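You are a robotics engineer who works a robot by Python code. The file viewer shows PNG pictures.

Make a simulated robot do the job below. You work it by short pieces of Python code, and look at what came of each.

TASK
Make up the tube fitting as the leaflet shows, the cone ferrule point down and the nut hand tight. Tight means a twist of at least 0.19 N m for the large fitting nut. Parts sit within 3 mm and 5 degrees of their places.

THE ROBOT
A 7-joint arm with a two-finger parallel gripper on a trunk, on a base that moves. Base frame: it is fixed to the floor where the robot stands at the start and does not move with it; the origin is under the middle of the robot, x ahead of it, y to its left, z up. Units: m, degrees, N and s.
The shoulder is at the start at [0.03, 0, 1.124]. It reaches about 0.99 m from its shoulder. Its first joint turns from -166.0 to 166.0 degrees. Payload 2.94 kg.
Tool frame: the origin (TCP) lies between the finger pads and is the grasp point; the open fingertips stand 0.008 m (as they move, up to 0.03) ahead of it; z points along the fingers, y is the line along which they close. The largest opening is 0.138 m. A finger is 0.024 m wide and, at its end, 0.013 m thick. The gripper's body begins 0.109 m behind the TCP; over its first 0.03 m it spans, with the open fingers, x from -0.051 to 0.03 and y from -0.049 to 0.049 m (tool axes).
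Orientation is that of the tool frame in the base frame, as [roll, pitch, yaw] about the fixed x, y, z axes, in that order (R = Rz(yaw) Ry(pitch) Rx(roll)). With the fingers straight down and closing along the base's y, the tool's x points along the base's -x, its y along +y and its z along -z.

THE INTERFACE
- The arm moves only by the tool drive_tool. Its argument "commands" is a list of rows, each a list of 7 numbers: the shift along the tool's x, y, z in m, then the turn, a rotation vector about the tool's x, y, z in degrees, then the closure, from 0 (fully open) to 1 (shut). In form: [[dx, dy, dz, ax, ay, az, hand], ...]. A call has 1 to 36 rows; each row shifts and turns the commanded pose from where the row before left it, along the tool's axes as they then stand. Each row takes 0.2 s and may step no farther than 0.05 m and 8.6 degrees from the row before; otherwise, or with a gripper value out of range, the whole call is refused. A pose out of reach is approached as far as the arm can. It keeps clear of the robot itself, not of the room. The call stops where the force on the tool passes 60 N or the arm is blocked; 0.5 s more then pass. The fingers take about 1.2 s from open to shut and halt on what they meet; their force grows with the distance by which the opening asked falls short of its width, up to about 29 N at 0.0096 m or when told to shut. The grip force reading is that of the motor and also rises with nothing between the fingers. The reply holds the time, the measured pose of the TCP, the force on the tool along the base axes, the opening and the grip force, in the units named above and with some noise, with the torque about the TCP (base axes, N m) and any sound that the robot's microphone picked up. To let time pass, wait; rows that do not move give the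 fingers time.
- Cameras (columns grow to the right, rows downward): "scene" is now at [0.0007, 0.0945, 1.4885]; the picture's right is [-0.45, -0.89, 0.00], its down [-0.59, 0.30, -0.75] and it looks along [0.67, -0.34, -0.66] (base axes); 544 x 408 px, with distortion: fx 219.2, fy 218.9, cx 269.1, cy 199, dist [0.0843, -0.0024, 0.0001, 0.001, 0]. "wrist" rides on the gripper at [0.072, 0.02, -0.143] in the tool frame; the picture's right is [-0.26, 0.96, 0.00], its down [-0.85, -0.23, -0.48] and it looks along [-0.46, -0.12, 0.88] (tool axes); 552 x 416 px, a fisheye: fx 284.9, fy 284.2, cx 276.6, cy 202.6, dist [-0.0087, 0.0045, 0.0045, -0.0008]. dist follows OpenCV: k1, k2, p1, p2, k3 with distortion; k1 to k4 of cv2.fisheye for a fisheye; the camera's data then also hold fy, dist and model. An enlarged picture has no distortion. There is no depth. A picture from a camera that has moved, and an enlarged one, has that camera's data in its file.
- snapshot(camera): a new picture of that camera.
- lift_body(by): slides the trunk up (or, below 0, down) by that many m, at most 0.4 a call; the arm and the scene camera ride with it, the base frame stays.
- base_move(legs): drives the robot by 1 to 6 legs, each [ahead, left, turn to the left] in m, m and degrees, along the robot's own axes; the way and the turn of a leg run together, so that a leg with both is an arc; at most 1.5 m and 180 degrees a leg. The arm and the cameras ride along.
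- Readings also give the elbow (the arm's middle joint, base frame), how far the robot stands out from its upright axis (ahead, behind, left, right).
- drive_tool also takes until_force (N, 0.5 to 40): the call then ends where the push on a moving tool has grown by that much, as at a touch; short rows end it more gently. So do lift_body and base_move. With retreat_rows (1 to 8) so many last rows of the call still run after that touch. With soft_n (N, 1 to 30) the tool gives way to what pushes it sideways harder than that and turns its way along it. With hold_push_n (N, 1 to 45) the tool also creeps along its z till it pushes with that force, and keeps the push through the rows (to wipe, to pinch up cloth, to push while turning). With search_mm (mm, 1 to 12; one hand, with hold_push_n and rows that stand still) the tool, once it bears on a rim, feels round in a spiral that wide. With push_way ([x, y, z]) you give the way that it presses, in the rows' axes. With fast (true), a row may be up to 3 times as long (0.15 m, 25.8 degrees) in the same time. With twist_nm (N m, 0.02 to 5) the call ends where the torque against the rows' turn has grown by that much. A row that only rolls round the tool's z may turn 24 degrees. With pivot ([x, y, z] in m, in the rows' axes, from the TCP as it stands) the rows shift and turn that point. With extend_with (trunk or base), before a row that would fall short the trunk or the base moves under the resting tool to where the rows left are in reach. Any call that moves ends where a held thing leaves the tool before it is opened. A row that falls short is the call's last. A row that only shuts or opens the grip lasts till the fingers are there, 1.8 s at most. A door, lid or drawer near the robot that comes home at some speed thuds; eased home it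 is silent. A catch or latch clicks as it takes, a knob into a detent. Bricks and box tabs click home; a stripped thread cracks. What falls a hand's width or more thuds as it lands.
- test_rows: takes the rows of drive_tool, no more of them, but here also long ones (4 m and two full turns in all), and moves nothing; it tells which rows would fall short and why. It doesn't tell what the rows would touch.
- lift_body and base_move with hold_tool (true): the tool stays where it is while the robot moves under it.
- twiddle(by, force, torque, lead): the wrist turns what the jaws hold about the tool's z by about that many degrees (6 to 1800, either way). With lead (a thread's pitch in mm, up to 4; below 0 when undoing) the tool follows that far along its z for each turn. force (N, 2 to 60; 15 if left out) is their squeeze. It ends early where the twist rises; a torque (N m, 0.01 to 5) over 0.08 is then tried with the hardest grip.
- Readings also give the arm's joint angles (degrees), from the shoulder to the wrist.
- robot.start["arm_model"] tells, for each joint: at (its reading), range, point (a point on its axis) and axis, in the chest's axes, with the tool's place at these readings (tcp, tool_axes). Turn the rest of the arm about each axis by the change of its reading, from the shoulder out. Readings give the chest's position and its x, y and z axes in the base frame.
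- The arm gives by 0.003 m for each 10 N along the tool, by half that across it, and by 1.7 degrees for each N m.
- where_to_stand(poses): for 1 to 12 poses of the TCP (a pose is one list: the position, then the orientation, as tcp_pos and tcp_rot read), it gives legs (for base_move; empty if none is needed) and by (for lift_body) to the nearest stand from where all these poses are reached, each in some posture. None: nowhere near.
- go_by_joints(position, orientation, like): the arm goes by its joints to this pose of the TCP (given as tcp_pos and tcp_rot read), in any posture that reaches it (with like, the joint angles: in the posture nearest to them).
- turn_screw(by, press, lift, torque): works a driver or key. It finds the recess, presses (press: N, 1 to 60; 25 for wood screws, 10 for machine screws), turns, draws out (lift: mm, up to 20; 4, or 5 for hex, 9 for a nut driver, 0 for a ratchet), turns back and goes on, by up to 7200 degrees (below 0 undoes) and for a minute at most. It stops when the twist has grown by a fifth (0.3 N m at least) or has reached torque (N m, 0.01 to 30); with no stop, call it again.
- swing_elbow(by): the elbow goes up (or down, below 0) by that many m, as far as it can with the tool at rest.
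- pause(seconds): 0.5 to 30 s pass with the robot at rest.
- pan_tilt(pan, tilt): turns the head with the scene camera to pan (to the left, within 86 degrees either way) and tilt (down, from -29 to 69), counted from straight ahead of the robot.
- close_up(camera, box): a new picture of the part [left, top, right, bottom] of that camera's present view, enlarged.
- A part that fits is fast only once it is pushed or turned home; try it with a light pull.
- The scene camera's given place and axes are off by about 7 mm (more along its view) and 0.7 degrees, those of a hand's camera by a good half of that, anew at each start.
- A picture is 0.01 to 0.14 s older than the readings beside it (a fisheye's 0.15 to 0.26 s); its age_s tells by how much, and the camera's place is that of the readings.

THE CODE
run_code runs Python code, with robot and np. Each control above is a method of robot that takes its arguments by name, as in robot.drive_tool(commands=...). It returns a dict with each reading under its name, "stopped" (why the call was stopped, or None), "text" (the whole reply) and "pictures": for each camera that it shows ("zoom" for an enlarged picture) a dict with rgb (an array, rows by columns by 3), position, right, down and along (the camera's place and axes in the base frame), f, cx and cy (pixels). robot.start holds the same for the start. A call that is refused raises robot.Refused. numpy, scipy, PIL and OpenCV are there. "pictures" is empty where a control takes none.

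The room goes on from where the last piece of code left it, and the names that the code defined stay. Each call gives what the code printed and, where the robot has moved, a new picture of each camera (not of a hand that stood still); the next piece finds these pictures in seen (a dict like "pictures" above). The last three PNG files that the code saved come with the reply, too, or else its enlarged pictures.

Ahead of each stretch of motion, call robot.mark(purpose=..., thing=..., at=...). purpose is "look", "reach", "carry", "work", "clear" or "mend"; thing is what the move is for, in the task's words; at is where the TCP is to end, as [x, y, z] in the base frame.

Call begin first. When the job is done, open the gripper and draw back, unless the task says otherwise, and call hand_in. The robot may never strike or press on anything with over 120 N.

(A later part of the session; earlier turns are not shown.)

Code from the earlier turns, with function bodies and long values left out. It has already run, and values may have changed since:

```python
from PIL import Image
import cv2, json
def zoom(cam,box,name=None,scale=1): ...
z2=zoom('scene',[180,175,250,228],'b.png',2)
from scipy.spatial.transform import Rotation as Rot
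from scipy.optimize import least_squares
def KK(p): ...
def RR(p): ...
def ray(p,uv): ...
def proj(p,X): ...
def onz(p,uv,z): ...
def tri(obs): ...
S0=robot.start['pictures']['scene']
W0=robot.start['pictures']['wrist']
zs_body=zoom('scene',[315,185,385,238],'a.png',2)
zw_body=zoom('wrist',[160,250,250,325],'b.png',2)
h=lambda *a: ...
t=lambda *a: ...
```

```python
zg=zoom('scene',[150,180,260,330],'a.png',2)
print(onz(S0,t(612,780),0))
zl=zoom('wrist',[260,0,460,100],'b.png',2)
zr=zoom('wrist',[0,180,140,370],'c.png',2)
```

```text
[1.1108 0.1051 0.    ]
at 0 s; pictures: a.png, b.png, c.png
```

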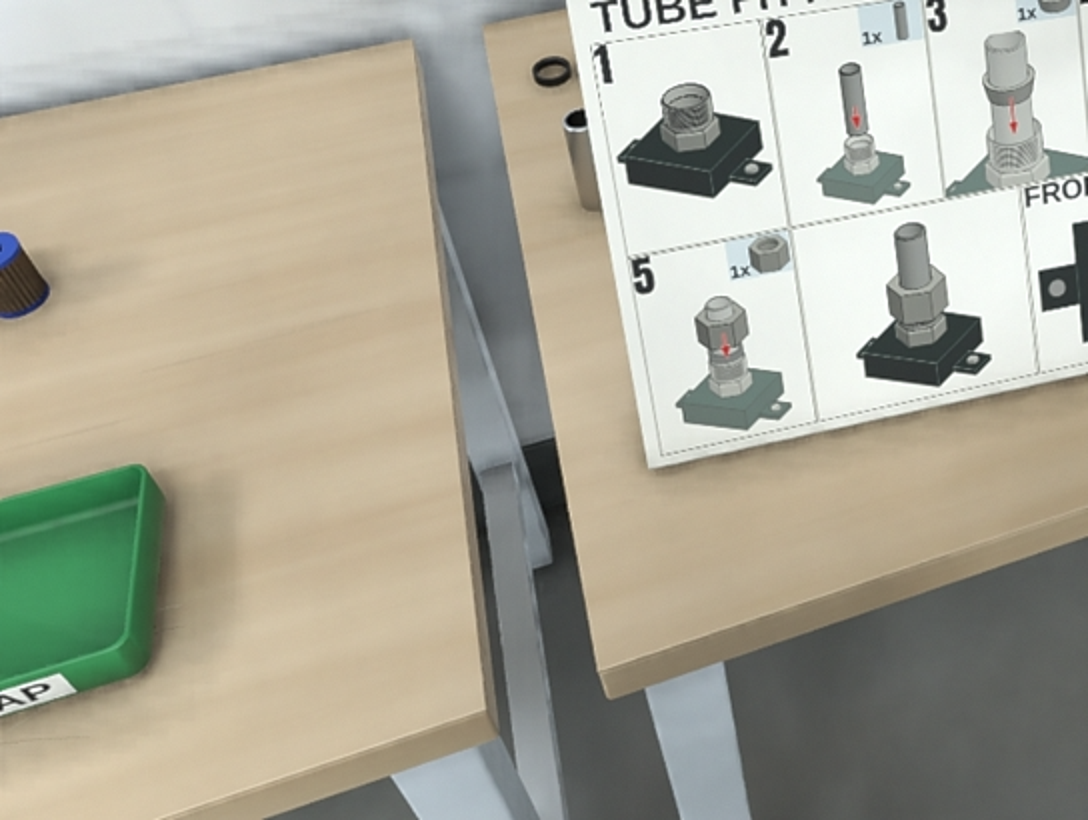

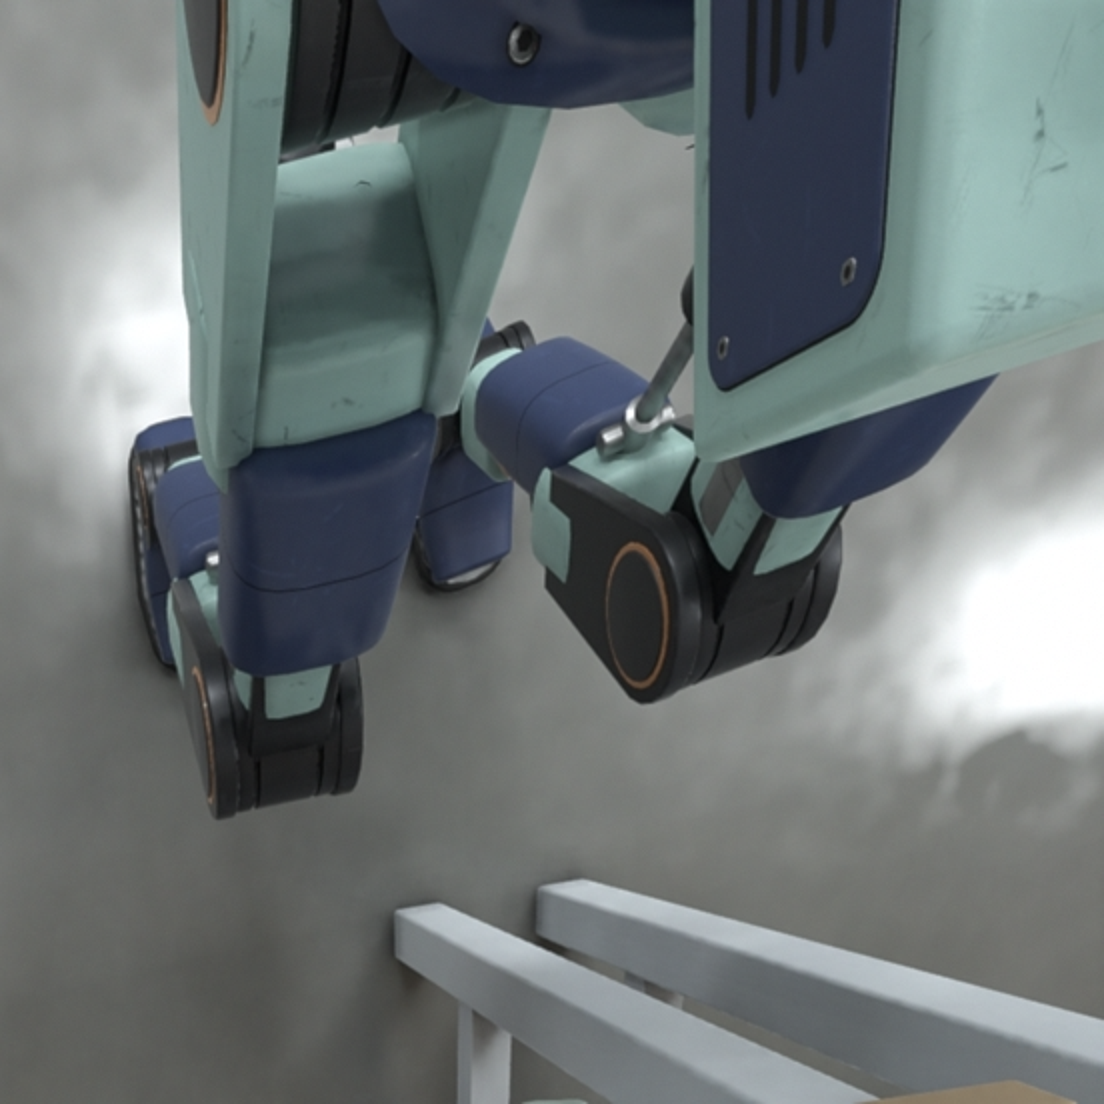

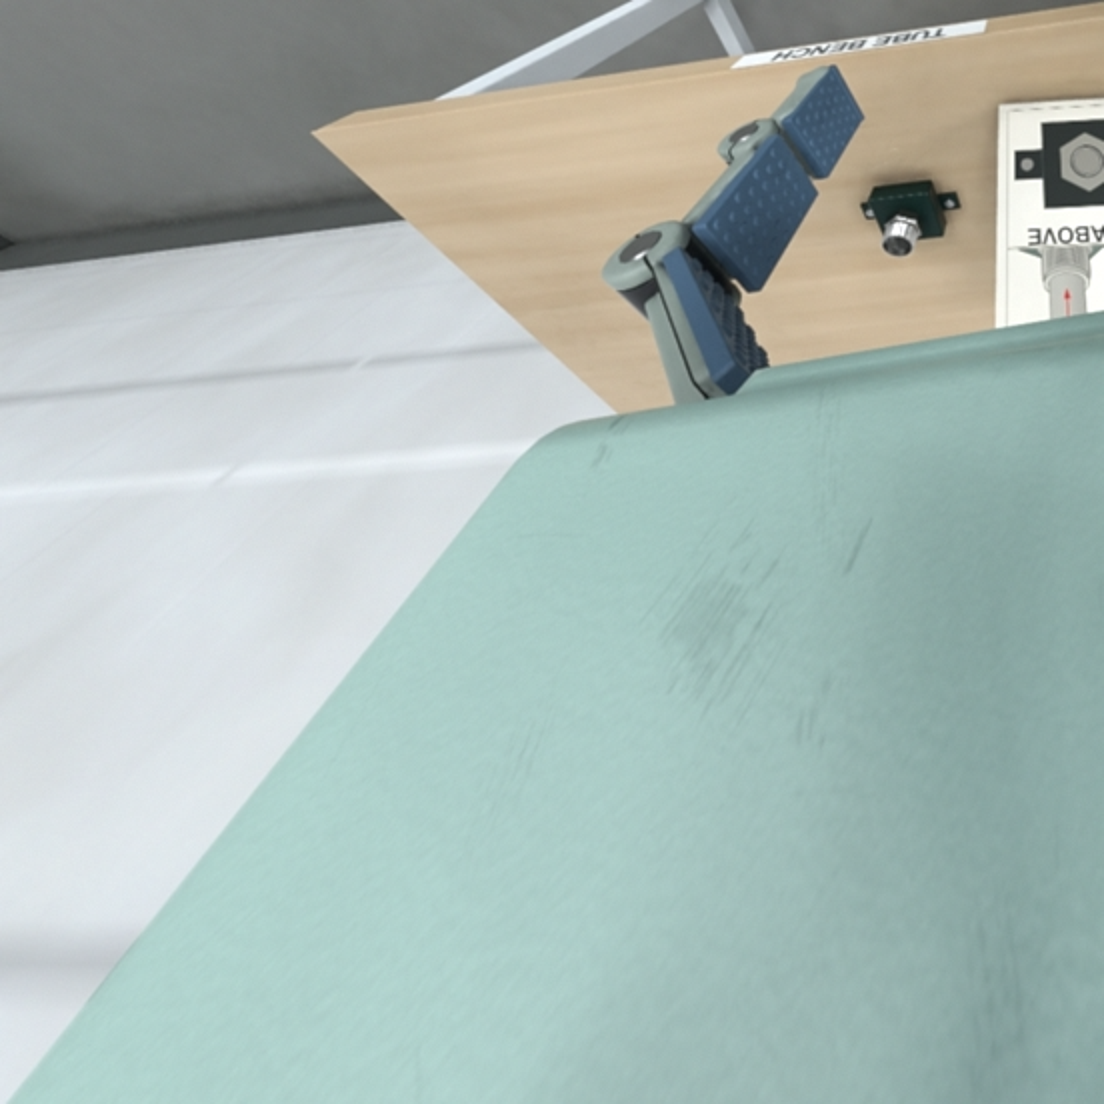

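```python
zb=zoom('scene',[130,340,370,408],'a.png',2)
zl2=zoom('wrist',[260,0,552,200],'b.png',2)
print('bench FL',onz(zg,h(601,672),0.79),tri([(zg,h(601,672)),(zl2,h(505,967))]),tri([(zg,h(608,698)),(zl2,h(476,956))]))
print('bench FR',onz(zr,h(312,131),0.79))
print('left bench FR',tri([(zg,h(487,707)),(zl2,h(582,953))]))
print('bench BL',onz(zg,h(484,24),0.79))
```

```text
bench FL [0.3543 0.1032 0.79  ] (array([0.3545, 0.1033, 0.7856]), [0.0018085933044669662, 0.0018085933044670315]) (array([0.3549, 0.1044, 0.7512]), [0.002111239390119642, 0.0021112393901197785])
bench FR [ 0.2168 -1.1096  0.79  ]
left bench FR (array([0.3605, 0.1655, 0.7872]), [0.0042515600028554595, 0.0042515600028555514])
bench BL [0.9933 0.0273 0.79  ]
at 0 s; pictures: a.png, b.png
```

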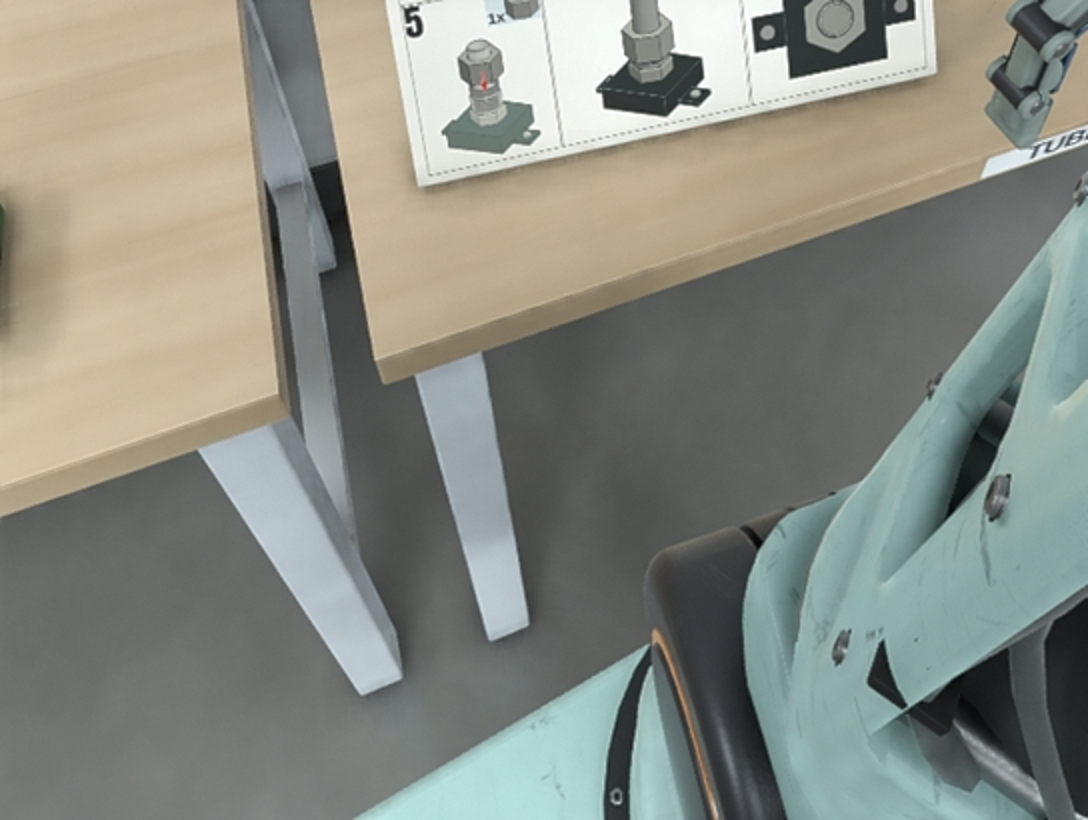

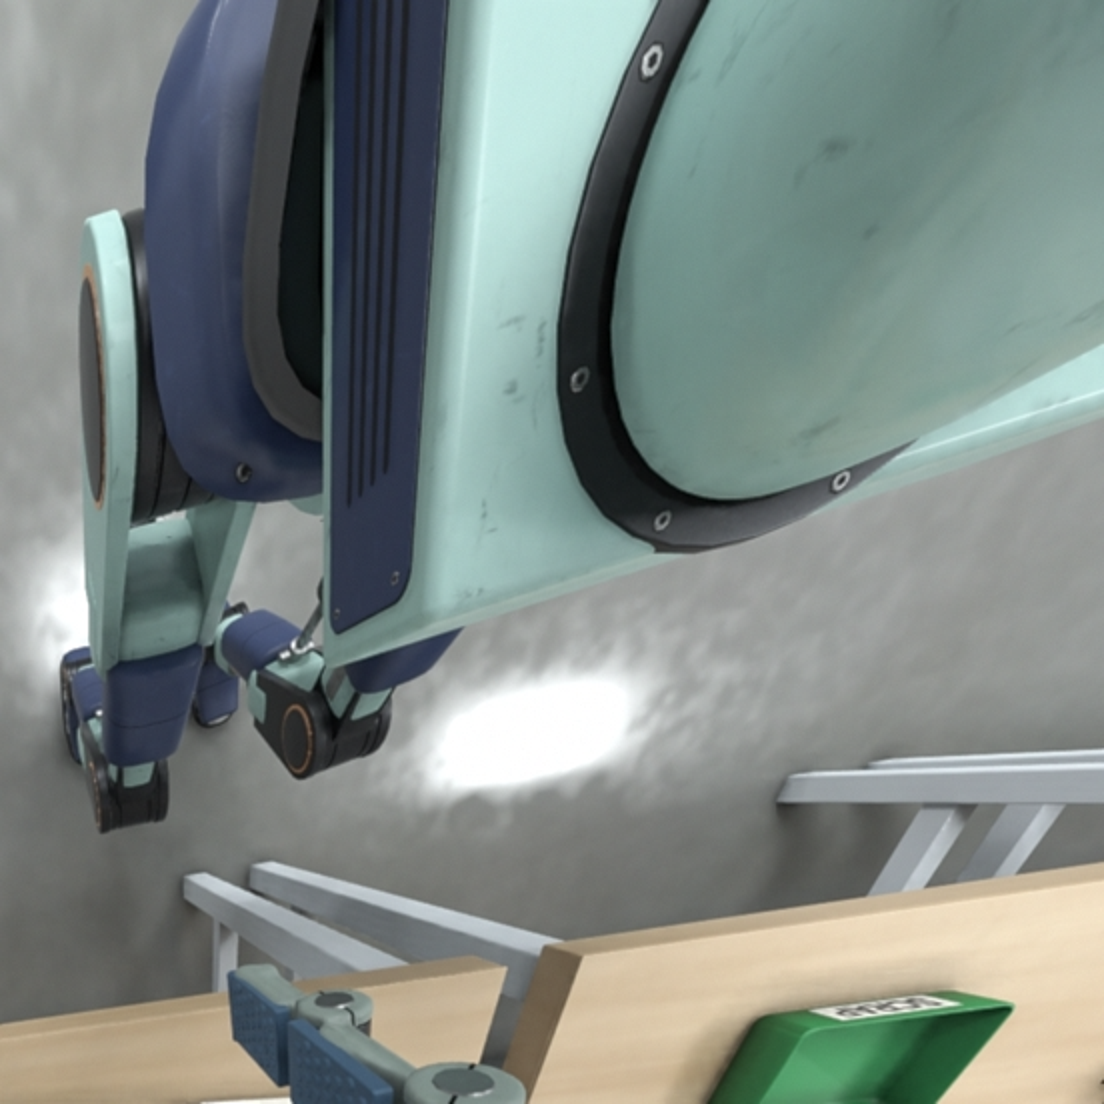

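```python
def xz_line(p,uv):
    d=ray(p,uv); return np.array(p['position'])[[0,2]],d[[0,2]]
o1,d1=xz_line(zb,h(500,733));o2,d2=xz_line(zl2,h(560,585))
s=np.linalg.solve(np.c_[d1,-d2],o2-o1);print('trunk front top edge x,z',o1+d1*s[0])
for z in (0.35,0.4,0.45,0.5):
    print(z,onz(zl2,h(135,828),z),onz(zl2,h(345,768),z))
def ony(p,uv,y):
    d=ray(p,uv);o=np.array(p['position']);return o+d*(y-o[1])/d[1]
for y in(-0.07,-0.09,-0.11): print('box corner low',ony(zl2,h(328,668),y),'top',ony(zl2,h(420,635),y))
print('hip joint',ony(zl2,h(92,385),-0.15),'thigh front top',ony(zl2,h(105,505),-0.15),ony(zl2,h(105,670),-0.14))
AM=robot.start['arm_model']
Q0=np.array(AM['at']);PT=np.array(AM['point']);AX=np.array(AM['axis']);AX/=np.linalg.norm(AX,axis=1)[:,None];RNG=np.array(AM['range'])
def fk(q,chest=np.zeros(3),CR=np.eye(3)):
    R=np.eye(3);tt=np.zeros(3);pts=[]
    for i in range(7):
        pts.append(R@PT[i]+tt)
        Ri=Rot.from_rotvec(AX[i]*np.radians(q[i]-Q0[i])).as_matrix()
        tt=R@(PT[i]-Ri@PT[i])+tt;R=R@Ri
    p=R@np.array(AM['tcp'])+tt
    return chest+CR@p,CR@R@np.array(AM['tool_axes']).T,chest+np.array(pts)@CR.T
def E(rpy): return Rot.from_euler('xyz',rpy,degrees=True).as_matrix()
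def ik(p,Rm,q0,chest,CR=np.eye(3)):
    def f(q):
        a,b,_=fk(q,chest,CR)
        return np.r_[(a-p)*1000,Rot.from_matrix(b@Rm.T).as_rotvec()*300,(q-q0)*0.01]
    s=least_squares(f,np.clip(q0,RNG[:,0]+.1,RNG[:,1]-.1),bounds=(RNG[:,0],RNG[:,1]))
    return s.x,np.linalg.norm(s.fun[:6])
print(np.linalg.norm(PT[3]-PT[1]),np.linalg.norm(PT[5]-PT[3]))
for q4 in (2,10,20,30,40,50):
    q=Q0.copy();q[3]=q4;P=fk(q)[2];print(q4,np.linalg.norm(P[5]-P[1]))
```

```text
trunk front top edge x,z [0.1014 0.9714]
0.35 [ 0.1969 -0.1232  0.35  ] [0.1995 0.1923 0.35  ]
0.4 [ 0.1923 -0.1313  0.4   ] [0.1947 0.1659 0.4   ]
0.45 [ 0.1877 -0.1395  0.45  ] [0.19   0.1396 0.45  ]
0.5 [ 0.1831 -0.1476  0.5   ] [0.1852 0.1133 0.5   ]
box corner low [ 0.0962 -0.07    0.8265] top [ 0.0994 -0.07    0.9107]
box corner low [ 0.0984 -0.09    0.8667] top [ 0.1012 -0.09    0.9422]
box corner low [ 0.1005 -0.11    0.9069] top [ 0.1031 -0.11    0.9737]
hip joint [-0.1361 -0.15    0.6401] thigh front top [-0.0764 -0.15    0.6232] [ 0.0016 -0.14    0.4176]
0.36161096498861867 0.3516837499800069
2 0.7110913273968408
10 0.7132670039596308
20 0.7111012475569678
30 0.7035246446127369
40 0.6905948925591192
50 0.672410457809518
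at 0 s; pictures: none, as the robot has not moved
```

```python
robot.mark(purpose='reach',thing='tube',at=[0.32,-0.53,1.17])
r=robot.lift_body(by=0.095);print(r['text'])
r=robot.base_move(legs=[[0.172,-0.22,-6.5]]);print(r['text'])
```

```text
clock: 1.7
tcp_pos: [0.1898, -0.2834, 1.1673]
tcp_rot: [-179.9, 0.1, -179.9]
force: [-0.7, -0.7, -0.2]
torque: [0.01, -0.01, 0.04]
grip_width: 0.1378
finger_force: 0.0
joint angles: [9.7, -7.7, -47.3, 124.3, -6.4, 61.1, -53.6]
elbow: [0.0003, -0.0198, 1.5765]
trunk travel left (down, up): [-0.439, 0.014]
robot x, y, heading: [-0.0009, -0.0011, -0.1]
stands out: [0.283, 0.283, 0.283, 0.376]
chest position: [-0.0003, 0.0005, 1.2195]
chest axes: [[1.0, 0.0, 0.0001], [0.0, 1.0, 0.0], [-0.0001, 0.0, 1.0]]
head pan, tilt: [-26.7, 41.1]
clock: 4.3
tcp_pos: [0.3123, -0.5231, 1.1683]
tcp_rot: [-180.0, 0.0, 173.6]
force: [0.1, -0.7, 0.0]
torque: [0.01, 0.01, -0.01]
grip_width: 0.1378
finger_force: 0.2
joint angles: [9.7, -7.7, -47.3, 124.3, -6.5, 61.2, -53.6]
elbow: [0.1525, -0.2429, 1.5802]
trunk travel left (down, up): [-0.44, 0.014]
robot x, y, heading: [0.1549, -0.2217, -6.6]
stands out: [0.283, 0.283, 0.283, 0.375]
chest position: [0.1555, -0.2219, 1.2205]
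chest axes: [[0.9937, -0.1119, 0.0003], [0.1119, 0.9937, -0.0002], [-0.0002, 0.0002, 1.0]]
head pan, tilt: [-26.7, 41.1]
at 4 s; pictures: scene, wrist
```

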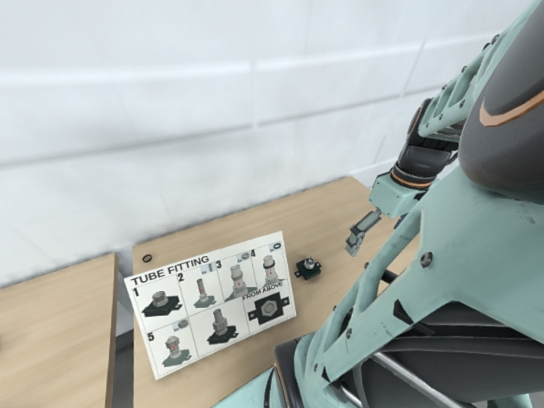

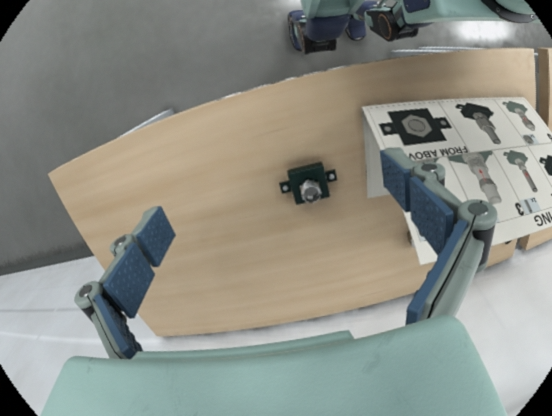

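```python
S1=seen['scene'];W1=seen['wrist'];R1=r
zw1_leaf=zoom('wrist',[350,160,480,290],'a.png',2)
zw1_body=zoom('wrist',[265,145,355,220],'b.png',2)
zs1_leaf=zoom('scene',[110,215,335,385],'c.png',3)
zs1_body=zoom('scene',[275,242,345,295])
zs1_ring=zoom('scene',[115,232,185,285])
```

```text
at 4 s; pictures: a.png, b.png, c.png
```

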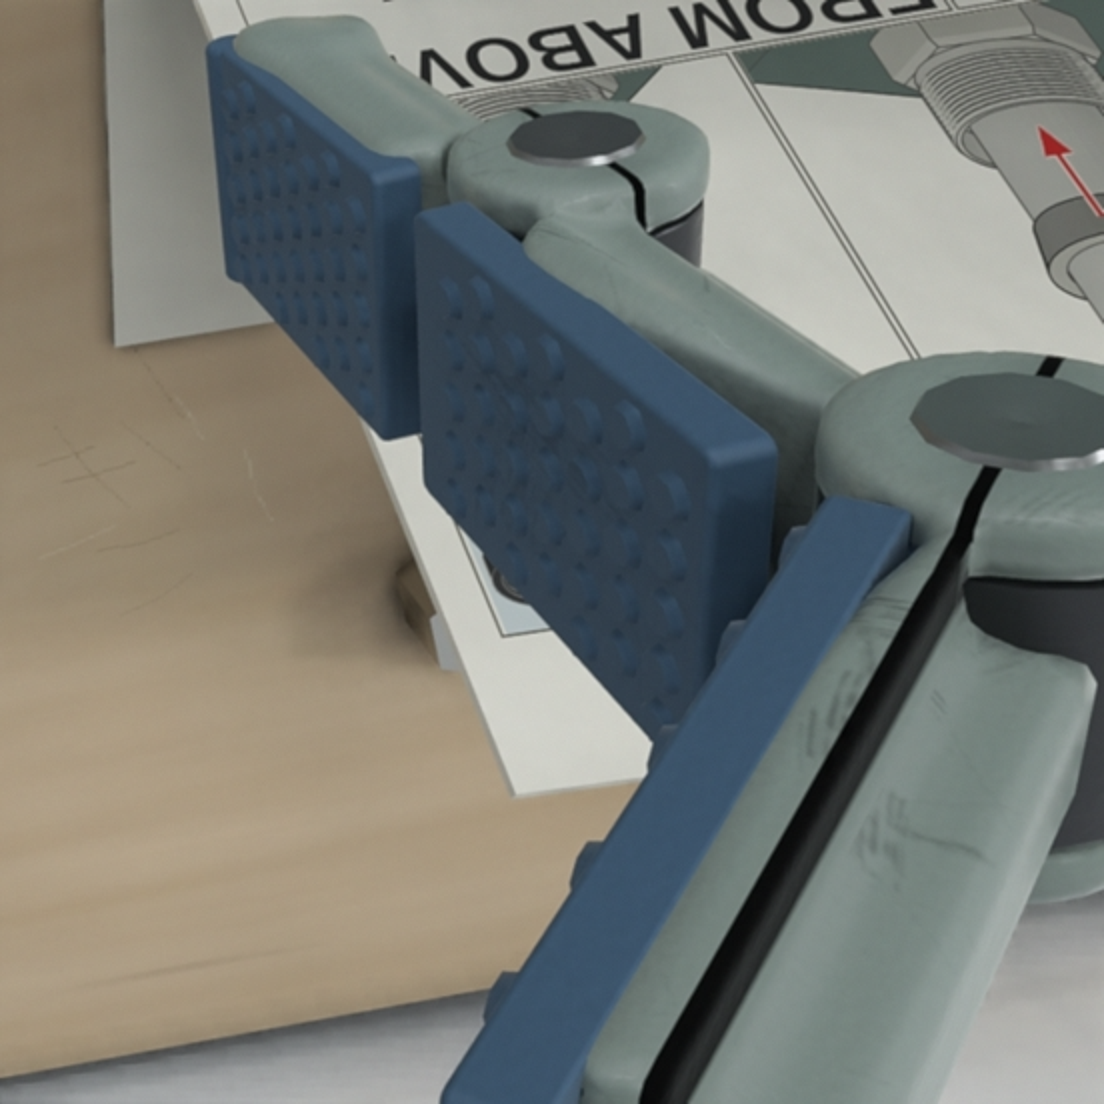

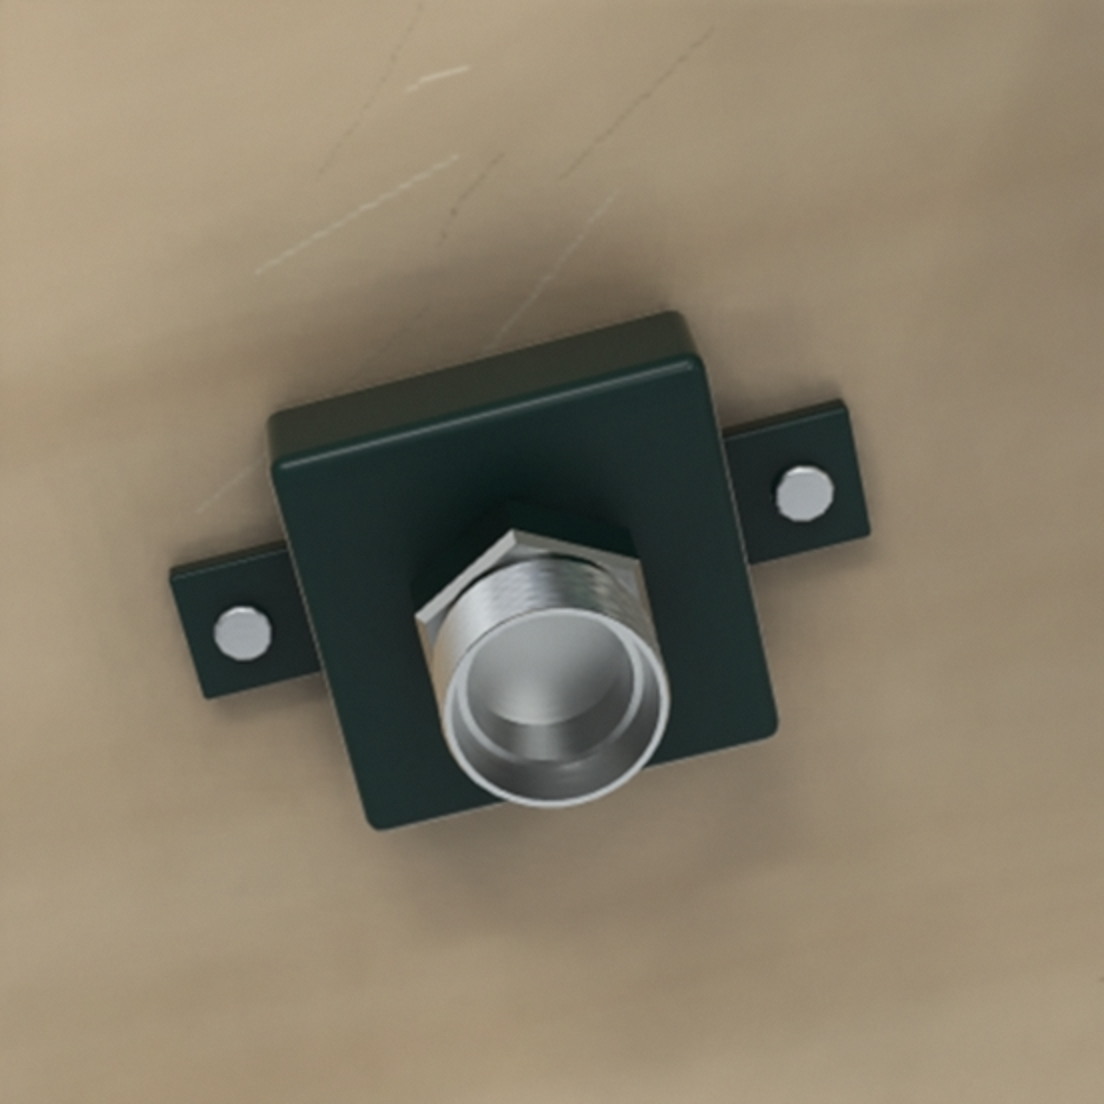

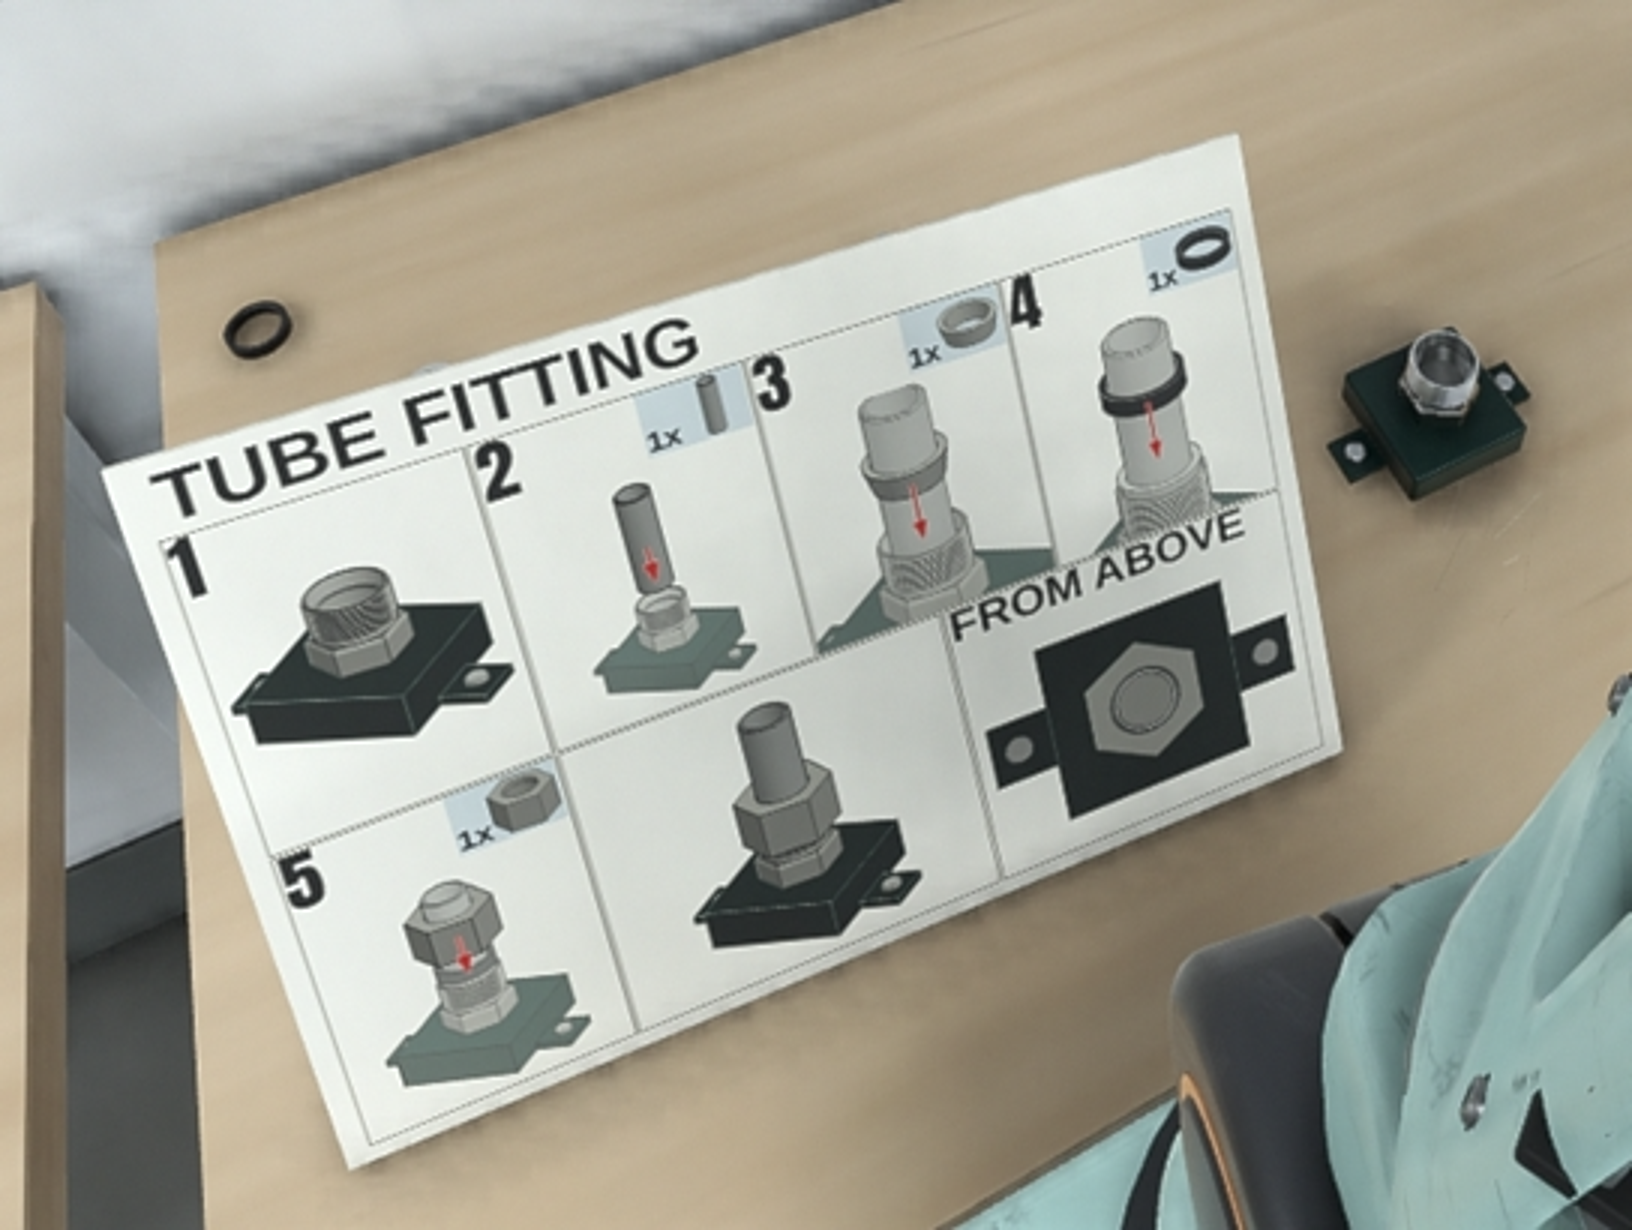

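```python
LTL=tri([(S0,t(630,536)),(W0,(500,364)),(zs1_leaf,t(101,467))]);LTR=tri([(S0,t(989,488)),(zw1_leaf,h(514,796)),(zs1_leaf,t(1239,133))])
print(LTL,LTR)
print('nut',onz(zw1_leaf,h(400,580),0.788),'plate corner',onz(zw1_leaf,h(115,347),0.788))
print('cone',onz(zs1_leaf,t(438,362),0.80))
print('ring',tri([(z2,h(424,265)),(zs1_leaf,t(256,325))]))
print('body top',tri([(zw1_body,h(556,707)),(zw_body,h(486,712))]))
print('screwL',tri([(zw1_body,h(805,495)),(zw_body,h(802,459))]))
Image.fromarray(zs1_body['rgb']).resize((1088,820),Image.BICUBIC).save('a.png')
Image.fromarray(zs1_ring['rgb']).resize((1088,820),Image.BICUBIC).save('b.png')
print(R1)if 0 else None
```

```text
(array([0.6139, 0.0078, 1.0618]), [0.00425774390288156, 0.0030560202232675737, 0.0043748705706984775]) (array([ 0.5218, -0.4093,  1.0605]), [0.002150271917028539, 0.0006113592865254516, 0.002549225919940488])
nut [ 0.7022 -0.3409  0.788 ] plate corner [ 0.5673 -0.4173  0.788 ]
cone [ 0.8069 -0.0815  0.8   ]
ring (array([ 0.8678, -0.0072,  0.8178]), [0.002496531074326233, 0.0024965310743264297])
body top (array([ 0.4794, -0.5239,  0.857 ]), [0.0007976097207546796, 0.0007976097207548473])
screwL (array([ 0.4846, -0.4771,  0.805 ]), [0.0007427872725144735, 0.000742787272514356])
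at 4 s; pictures: a.png, b.png
```

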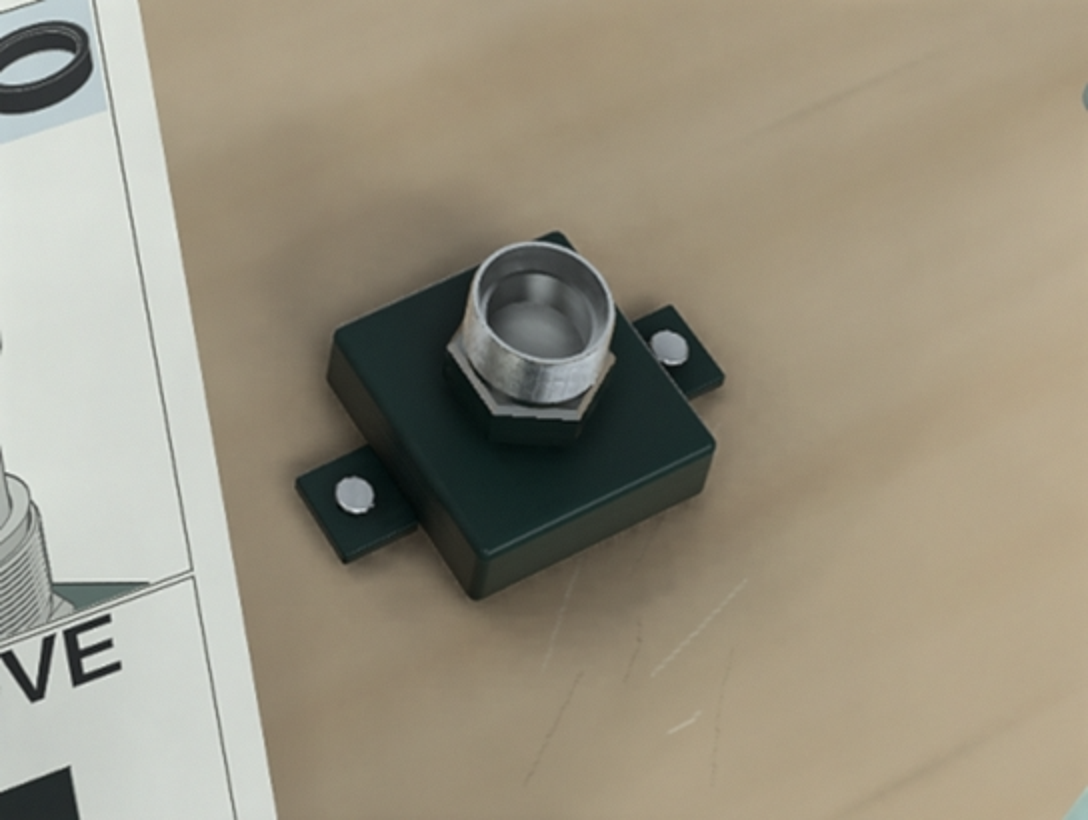

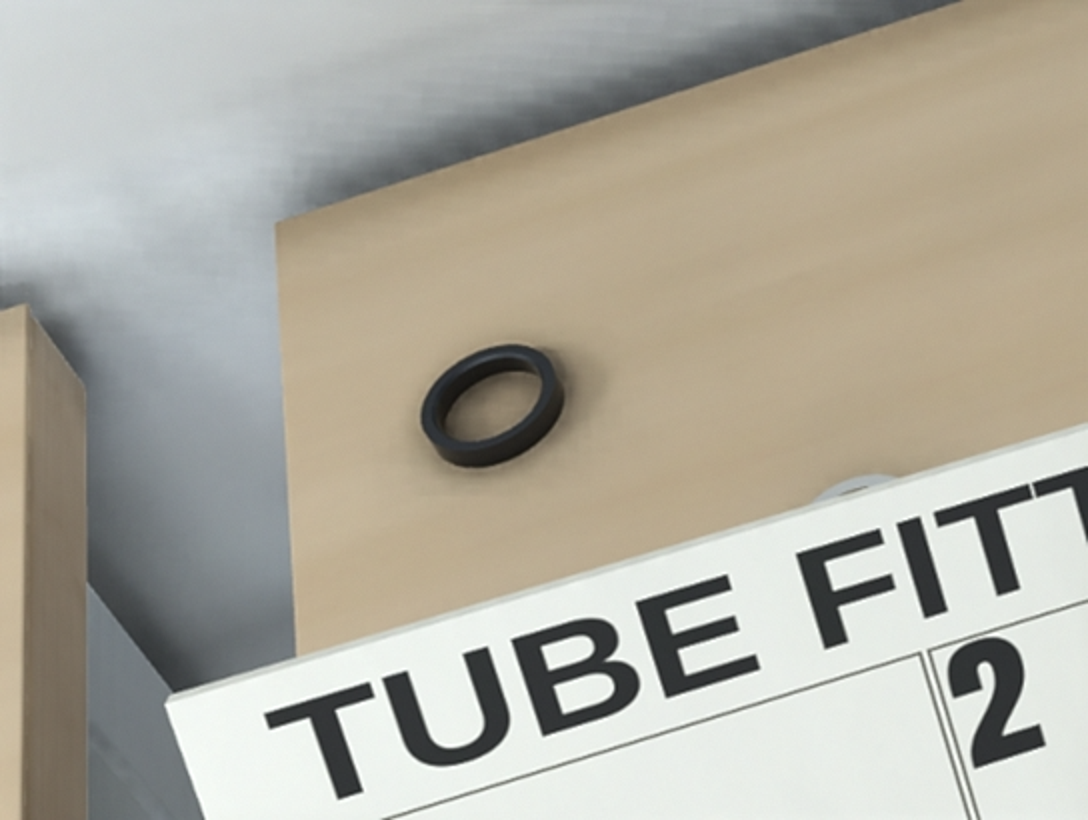

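```python
ims=[]
for i in range(4):
    rr=robot.close_up(camera='wrist',box=[265,145,355,220]);z=rr['pictures']['zoom'];print(z['position'],z['along'],z['f']);ims.append(cv2.cvtColor(z['rgb'],cv2.COLOR_RGB2GRAY).astype(np.float32))
print([cv2.phaseCorrelate(ims[0],i)[0] for i in ims[1:]])
print({k:v for k,v in rr.items() if k!='pictures'})
rr=robot.snapshot(camera='wrist');print({k:v for k,v in rr.items() if k!='pictures'})
zfl=zoom('wrist',[105,190,195,280],'a.png',2)
zfr=zoom('wrist',[360,135,450,225],'b.png',2)
```

```text
[ 0.2419 -0.4977  1.3104] [ 0.4433 -0.1767 -0.8789] 1682.5
[ 0.2419 -0.4977  1.3104] [ 0.4433 -0.1767 -0.8789] 1682.5
[ 0.2419 -0.4977  1.3104] [ 0.4433 -0.1767 -0.8789] 1682.5
[ 0.2419 -0.4977  1.3104] [ 0.4433 -0.1767 -0.8789] 1682.5
[(0.0019465116351966572, 0.003662165807782003), (0.005141329268724348, 0.0013309253701550006), (0.003754404045253068, 0.006444702347835118)]
{'stopped': None, 'text': '5.91 times; it has an f, cx and cy of its own', '5.91 times; it has an f, cx and cy of its own': ''}
{'stopped': None, 'text': 'taken', 'taken': ''}
at 4 s; pictures: a.png, b.png
```

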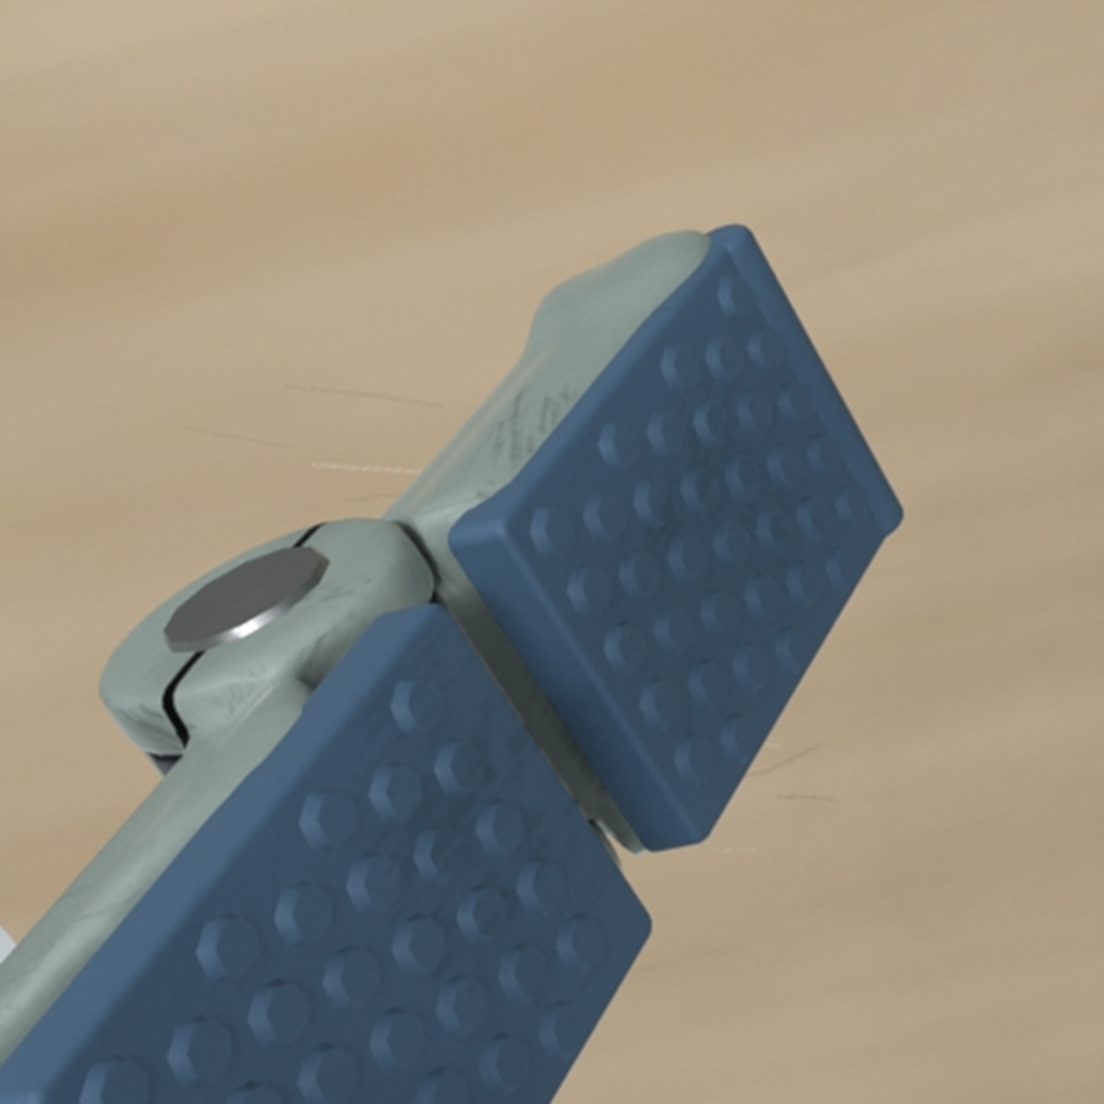

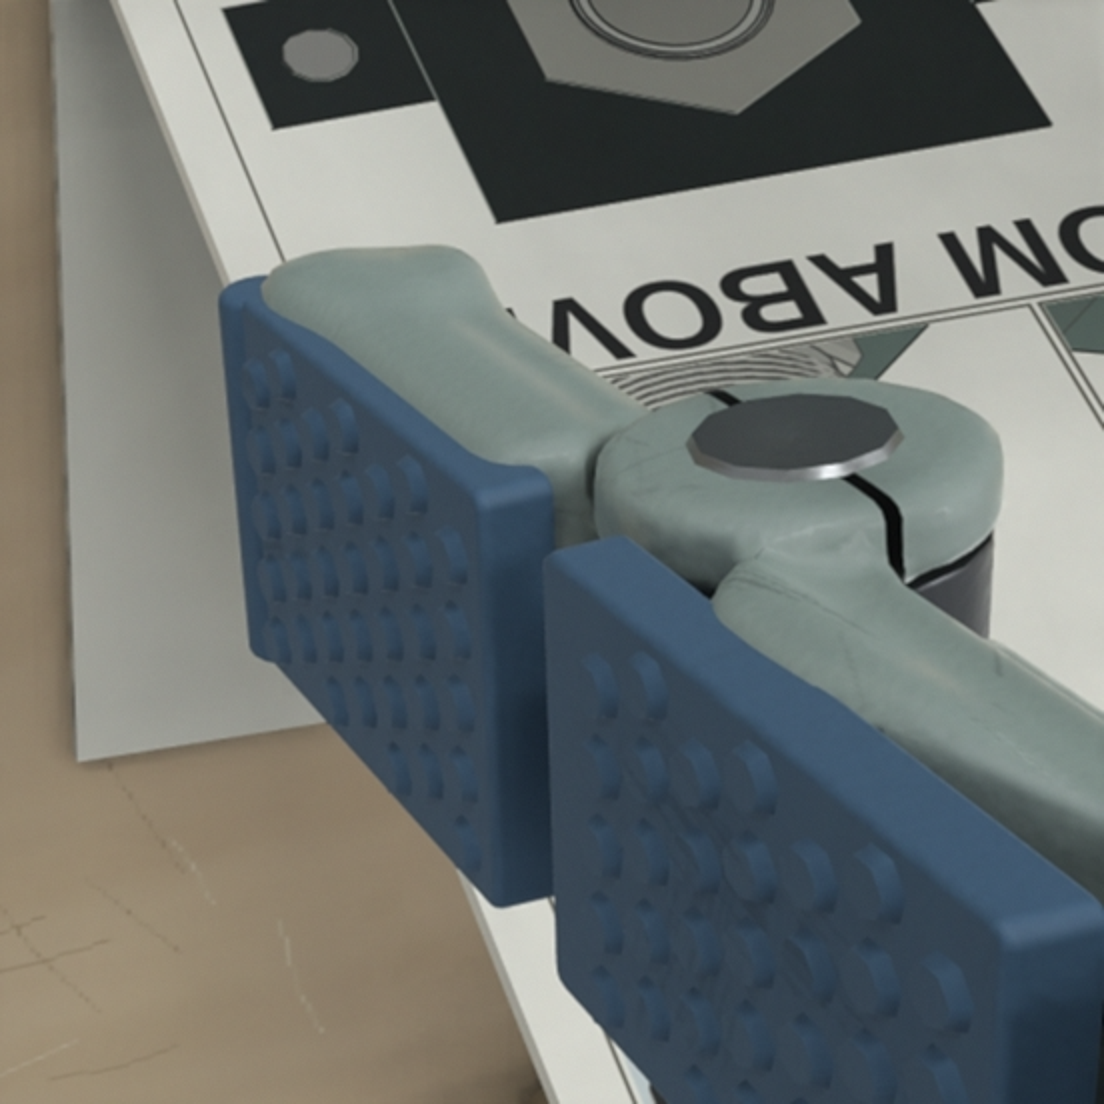

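```python
for rd,W in ((robot.start,W0),(R1,W1)):
    Rt=E(rd['tcp_rot']);print(Rt.T@(W['position']-np.array(rd['tcp_pos'])));print((Rt.T@RR(W)).T)
    p,Rm,P=fk(np.array(rd['joint angles']),np.array(rd['chest position']),np.array(rd['chest axes']).T);print('fk',p,rd['tcp_pos'])
CT=np.array([0.072,0.02,-0.143])
a=-CT/np.linalg.norm(CT);print(a)
al=np.array([-0.459,-0.1246,0.8795]);al/=np.linalg.norm(al);ri=np.array([-0.2622,0.965,0]);ri-=al*(ri@al);ri/=np.linalg.norm(ri);CRt=np.c_[ri,np.cross(al,ri),al]
def intool(z,W,ct=None,cr=None):
    ct=CT if ct is None else ct; cr=CRt if cr is None else cr
    M=cr@RR(W).T@RR(z);q=dict(z);q.update(position=ct,right=M[:,0],down=M[:,1],along=M[:,2]);return q
a=intool(zfl,W1);b=intool(zfr,W1)
print(ony(a,h(749,226),-0.069),ony(a,h(905,516),-0.069),ony(a,h(499,522),-0.069),ony(a,h(706,841),-0.069))
print(ony(b,h(219,286),0.069),ony(b,h(251,654),0.069),ony(b,h(479,498),0.069),ony(b,h(497,907),0.069))
```

```text
[ 0.0716  0.0192 -0.1421]
[[-0.2646  0.9644 -0.0018]
 [-0.8489 -0.2338 -0.4741]
 [-0.4576 -0.1239  0.8805]]
fk [ 0.1904 -0.2825  1.0725] [0.1892, -0.2828, 1.0736]
[ 0.0728  0.0174 -0.1421]
[[-0.2629  0.9648  0.0008]
 [-0.848  -0.2307 -0.4772]
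 [-0.4602 -0.1261  0.8788]]
fk [ 0.3116 -0.5237  1.169 ] [0.3123, -0.5231, 1.1683]
[-0.4462 -0.124   0.8863]
[ 0.0133 -0.069   0.0006] [-0.0092 -0.069   0.0004] [ 0.0142 -0.069  -0.032 ] [-0.0081 -0.069  -0.0317]
[0.0055 0.069  0.0206] [-0.0212  0.069   0.021 ] [ 0.0068  0.069  -0.0182] [-0.0179  0.069  -0.0181]
at 4 s; pictures: none, as the robot has not moved
```

```python
def camdir(z,W,uv):  # ray in the wrist camera's own axes
    return ray(z,uv)@RR(W)
FO=[(camdir(zfl,W1,h(749,226)),(1,-1,0)),(camdir(zfl,W1,h(905,516)),(-1,-1,0)),(camdir(zfl,W1,h(499,522)),(1,-1,1)),(camdir(zfl,W1,h(706,841)),(-1,-1,1)),
    (camdir(zfr,W1,h(219,286)),(1,1,0)),(camdir(zfr,W1,h(251,654)),(-1,1,0)),(camdir(zfr,W1,h(479,498)),(1,1,1)),(camdir(zfr,W1,h(497,907)),(-1,1,1))]
def f(x):
    ct=CT+x[:3];cr=Rot.from_rotvec(x[3:6]).as_matrix()@CRt;res=[]
    for d,(sx,sy,k) in FO:
        X=np.array([sx*x[7],sy*(0.069+x[8]*k),x[6] if k else 0.008]);v=X-ct
        res+=list(np.cross(v,cr@d)/0.0002)
    return np.r_[res,x[:3]/0.004,x[3:6]/np.radians(0.4),(x[7]-0.0118)/0.0003,x[8]/0.0003]
s=least_squares(f,np.r_[np.zeros(6),-0.026,0.012,0],x_scale=1e-3);print(s.x[:3],np.degrees(s.x[3:6]),s.x[6:],s.fun)
CT1=CT+s.x[:3];CR1=Rot.from_rotvec(s.x[3:6]).as_matrix()@CRt

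def down(az,tilt=0):  # tool x at azimuth az; tilt>0 leans the fingers toward the tool's -x
    return E([180,0,az])@Rot.from_euler('y',-tilt,degrees=True).as_matrix()
def chest(rd): return np.array(rd['chest position']),np.array(rd['chest axes']).T
q=np.array(R1['joint angles'])
for az in (80,260):
  for p in ([0.72,0,1.13],[0.715,0,0.885],[0.79,-0.085,0.82],[0.79,-0.085,1.12],[0.71,-0.32,0.83],[0.48,-0.524,0.95]):
    qq,e=ik(np.array(p),down(az),np.array([-20,40,0,60,0,80,0.]),*chest(R1));print(az,p,qq.round(0),round(e,2),fk(qq,*chest(R1))[2][3])
```

```text
[0.0002 0.0035 0.0005] [-0.1298  0.3452 -0.0789] [-0.0247  0.0118  0.0008] [-0.267  -0.4611 -0.3907 -0.2334 -0.27   -0.2963  0.9274 -0.1287  0.3735 -0.5068  0.9163  0.3651  0.3312  1.3039 -0.2612  0.7667 -1.5517  0.8969
 -0.6473 -0.9478  0.0409 -0.3939  1.1006 -0.7138  0.043   0.8794  0.1354 -0.3246  0.863  -0.1973 -0.0428  2.8023]
80 [0.72, 0, 1.13] [-44.  38. -24.  74.  15.  71. 113.] 0.0 [ 0.3892 -0.0862  1.4848]
80 [0.715, 0, 0.885] [-46.  59. -26.  82.  32.  46. 102.] 0.0 [ 0.4444 -0.0295  1.3796]
80 [0.79, -0.085, 0.82] [-31.  72. -22.  66.  29.  48.  97.] 0.0 [ 0.5095 -0.0885  1.304 ]
80 [0.79, -0.085, 1.12] [-31.  46. -23.  62.  17.  75. 104.] 0.0 [ 0.4448 -0.1201  1.4493]
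80 [0.71, -0.32, 0.83] [-13.  61. -24.  91.  37.  36.  63.] 0.0 [ 0.5143 -0.2001  1.3685]
80 [0.48, -0.524, 0.95] [ 13.  36. -31. 119.  33.  34.  27.] 0.0 [ 0.3998 -0.319   1.4962]
260 [0.72, 0, 1.13] [-20.  37.  15.  74. -10.  70. -51.] 0.0 [ 0.4193 -0.1604  1.4885]
260 [0.715, 0, 0.885] [-19.  57.  16.  82. -19.  43. -44.] 0.0 [ 0.4947 -0.1449  1.3896]
260 [0.79, -0.085, 0.82] [-12.  70.  14.  66. -18.  46. -57.] 0.0 [ 0.5329 -0.1832  1.3109]
260 [0.79, -0.085, 1.12] [-13.  45.  13.  62. -10.  74. -62.] 0.0 [ 0.4594 -0.188   1.4534]
260 [0.71, -0.32, 0.83] [ 16.  59.  17.  91. -27.  34. -70.] 0.0 [ 0.4905 -0.3413  1.3759]
260 [0.48, -0.524, 0.95] [  56.   33.   20.  119.  -21.   31. -107.] 0.01 [ 0.2994 -0.4179  1.5045]
at 4 s; pictures: none, as the robot has not moved
```

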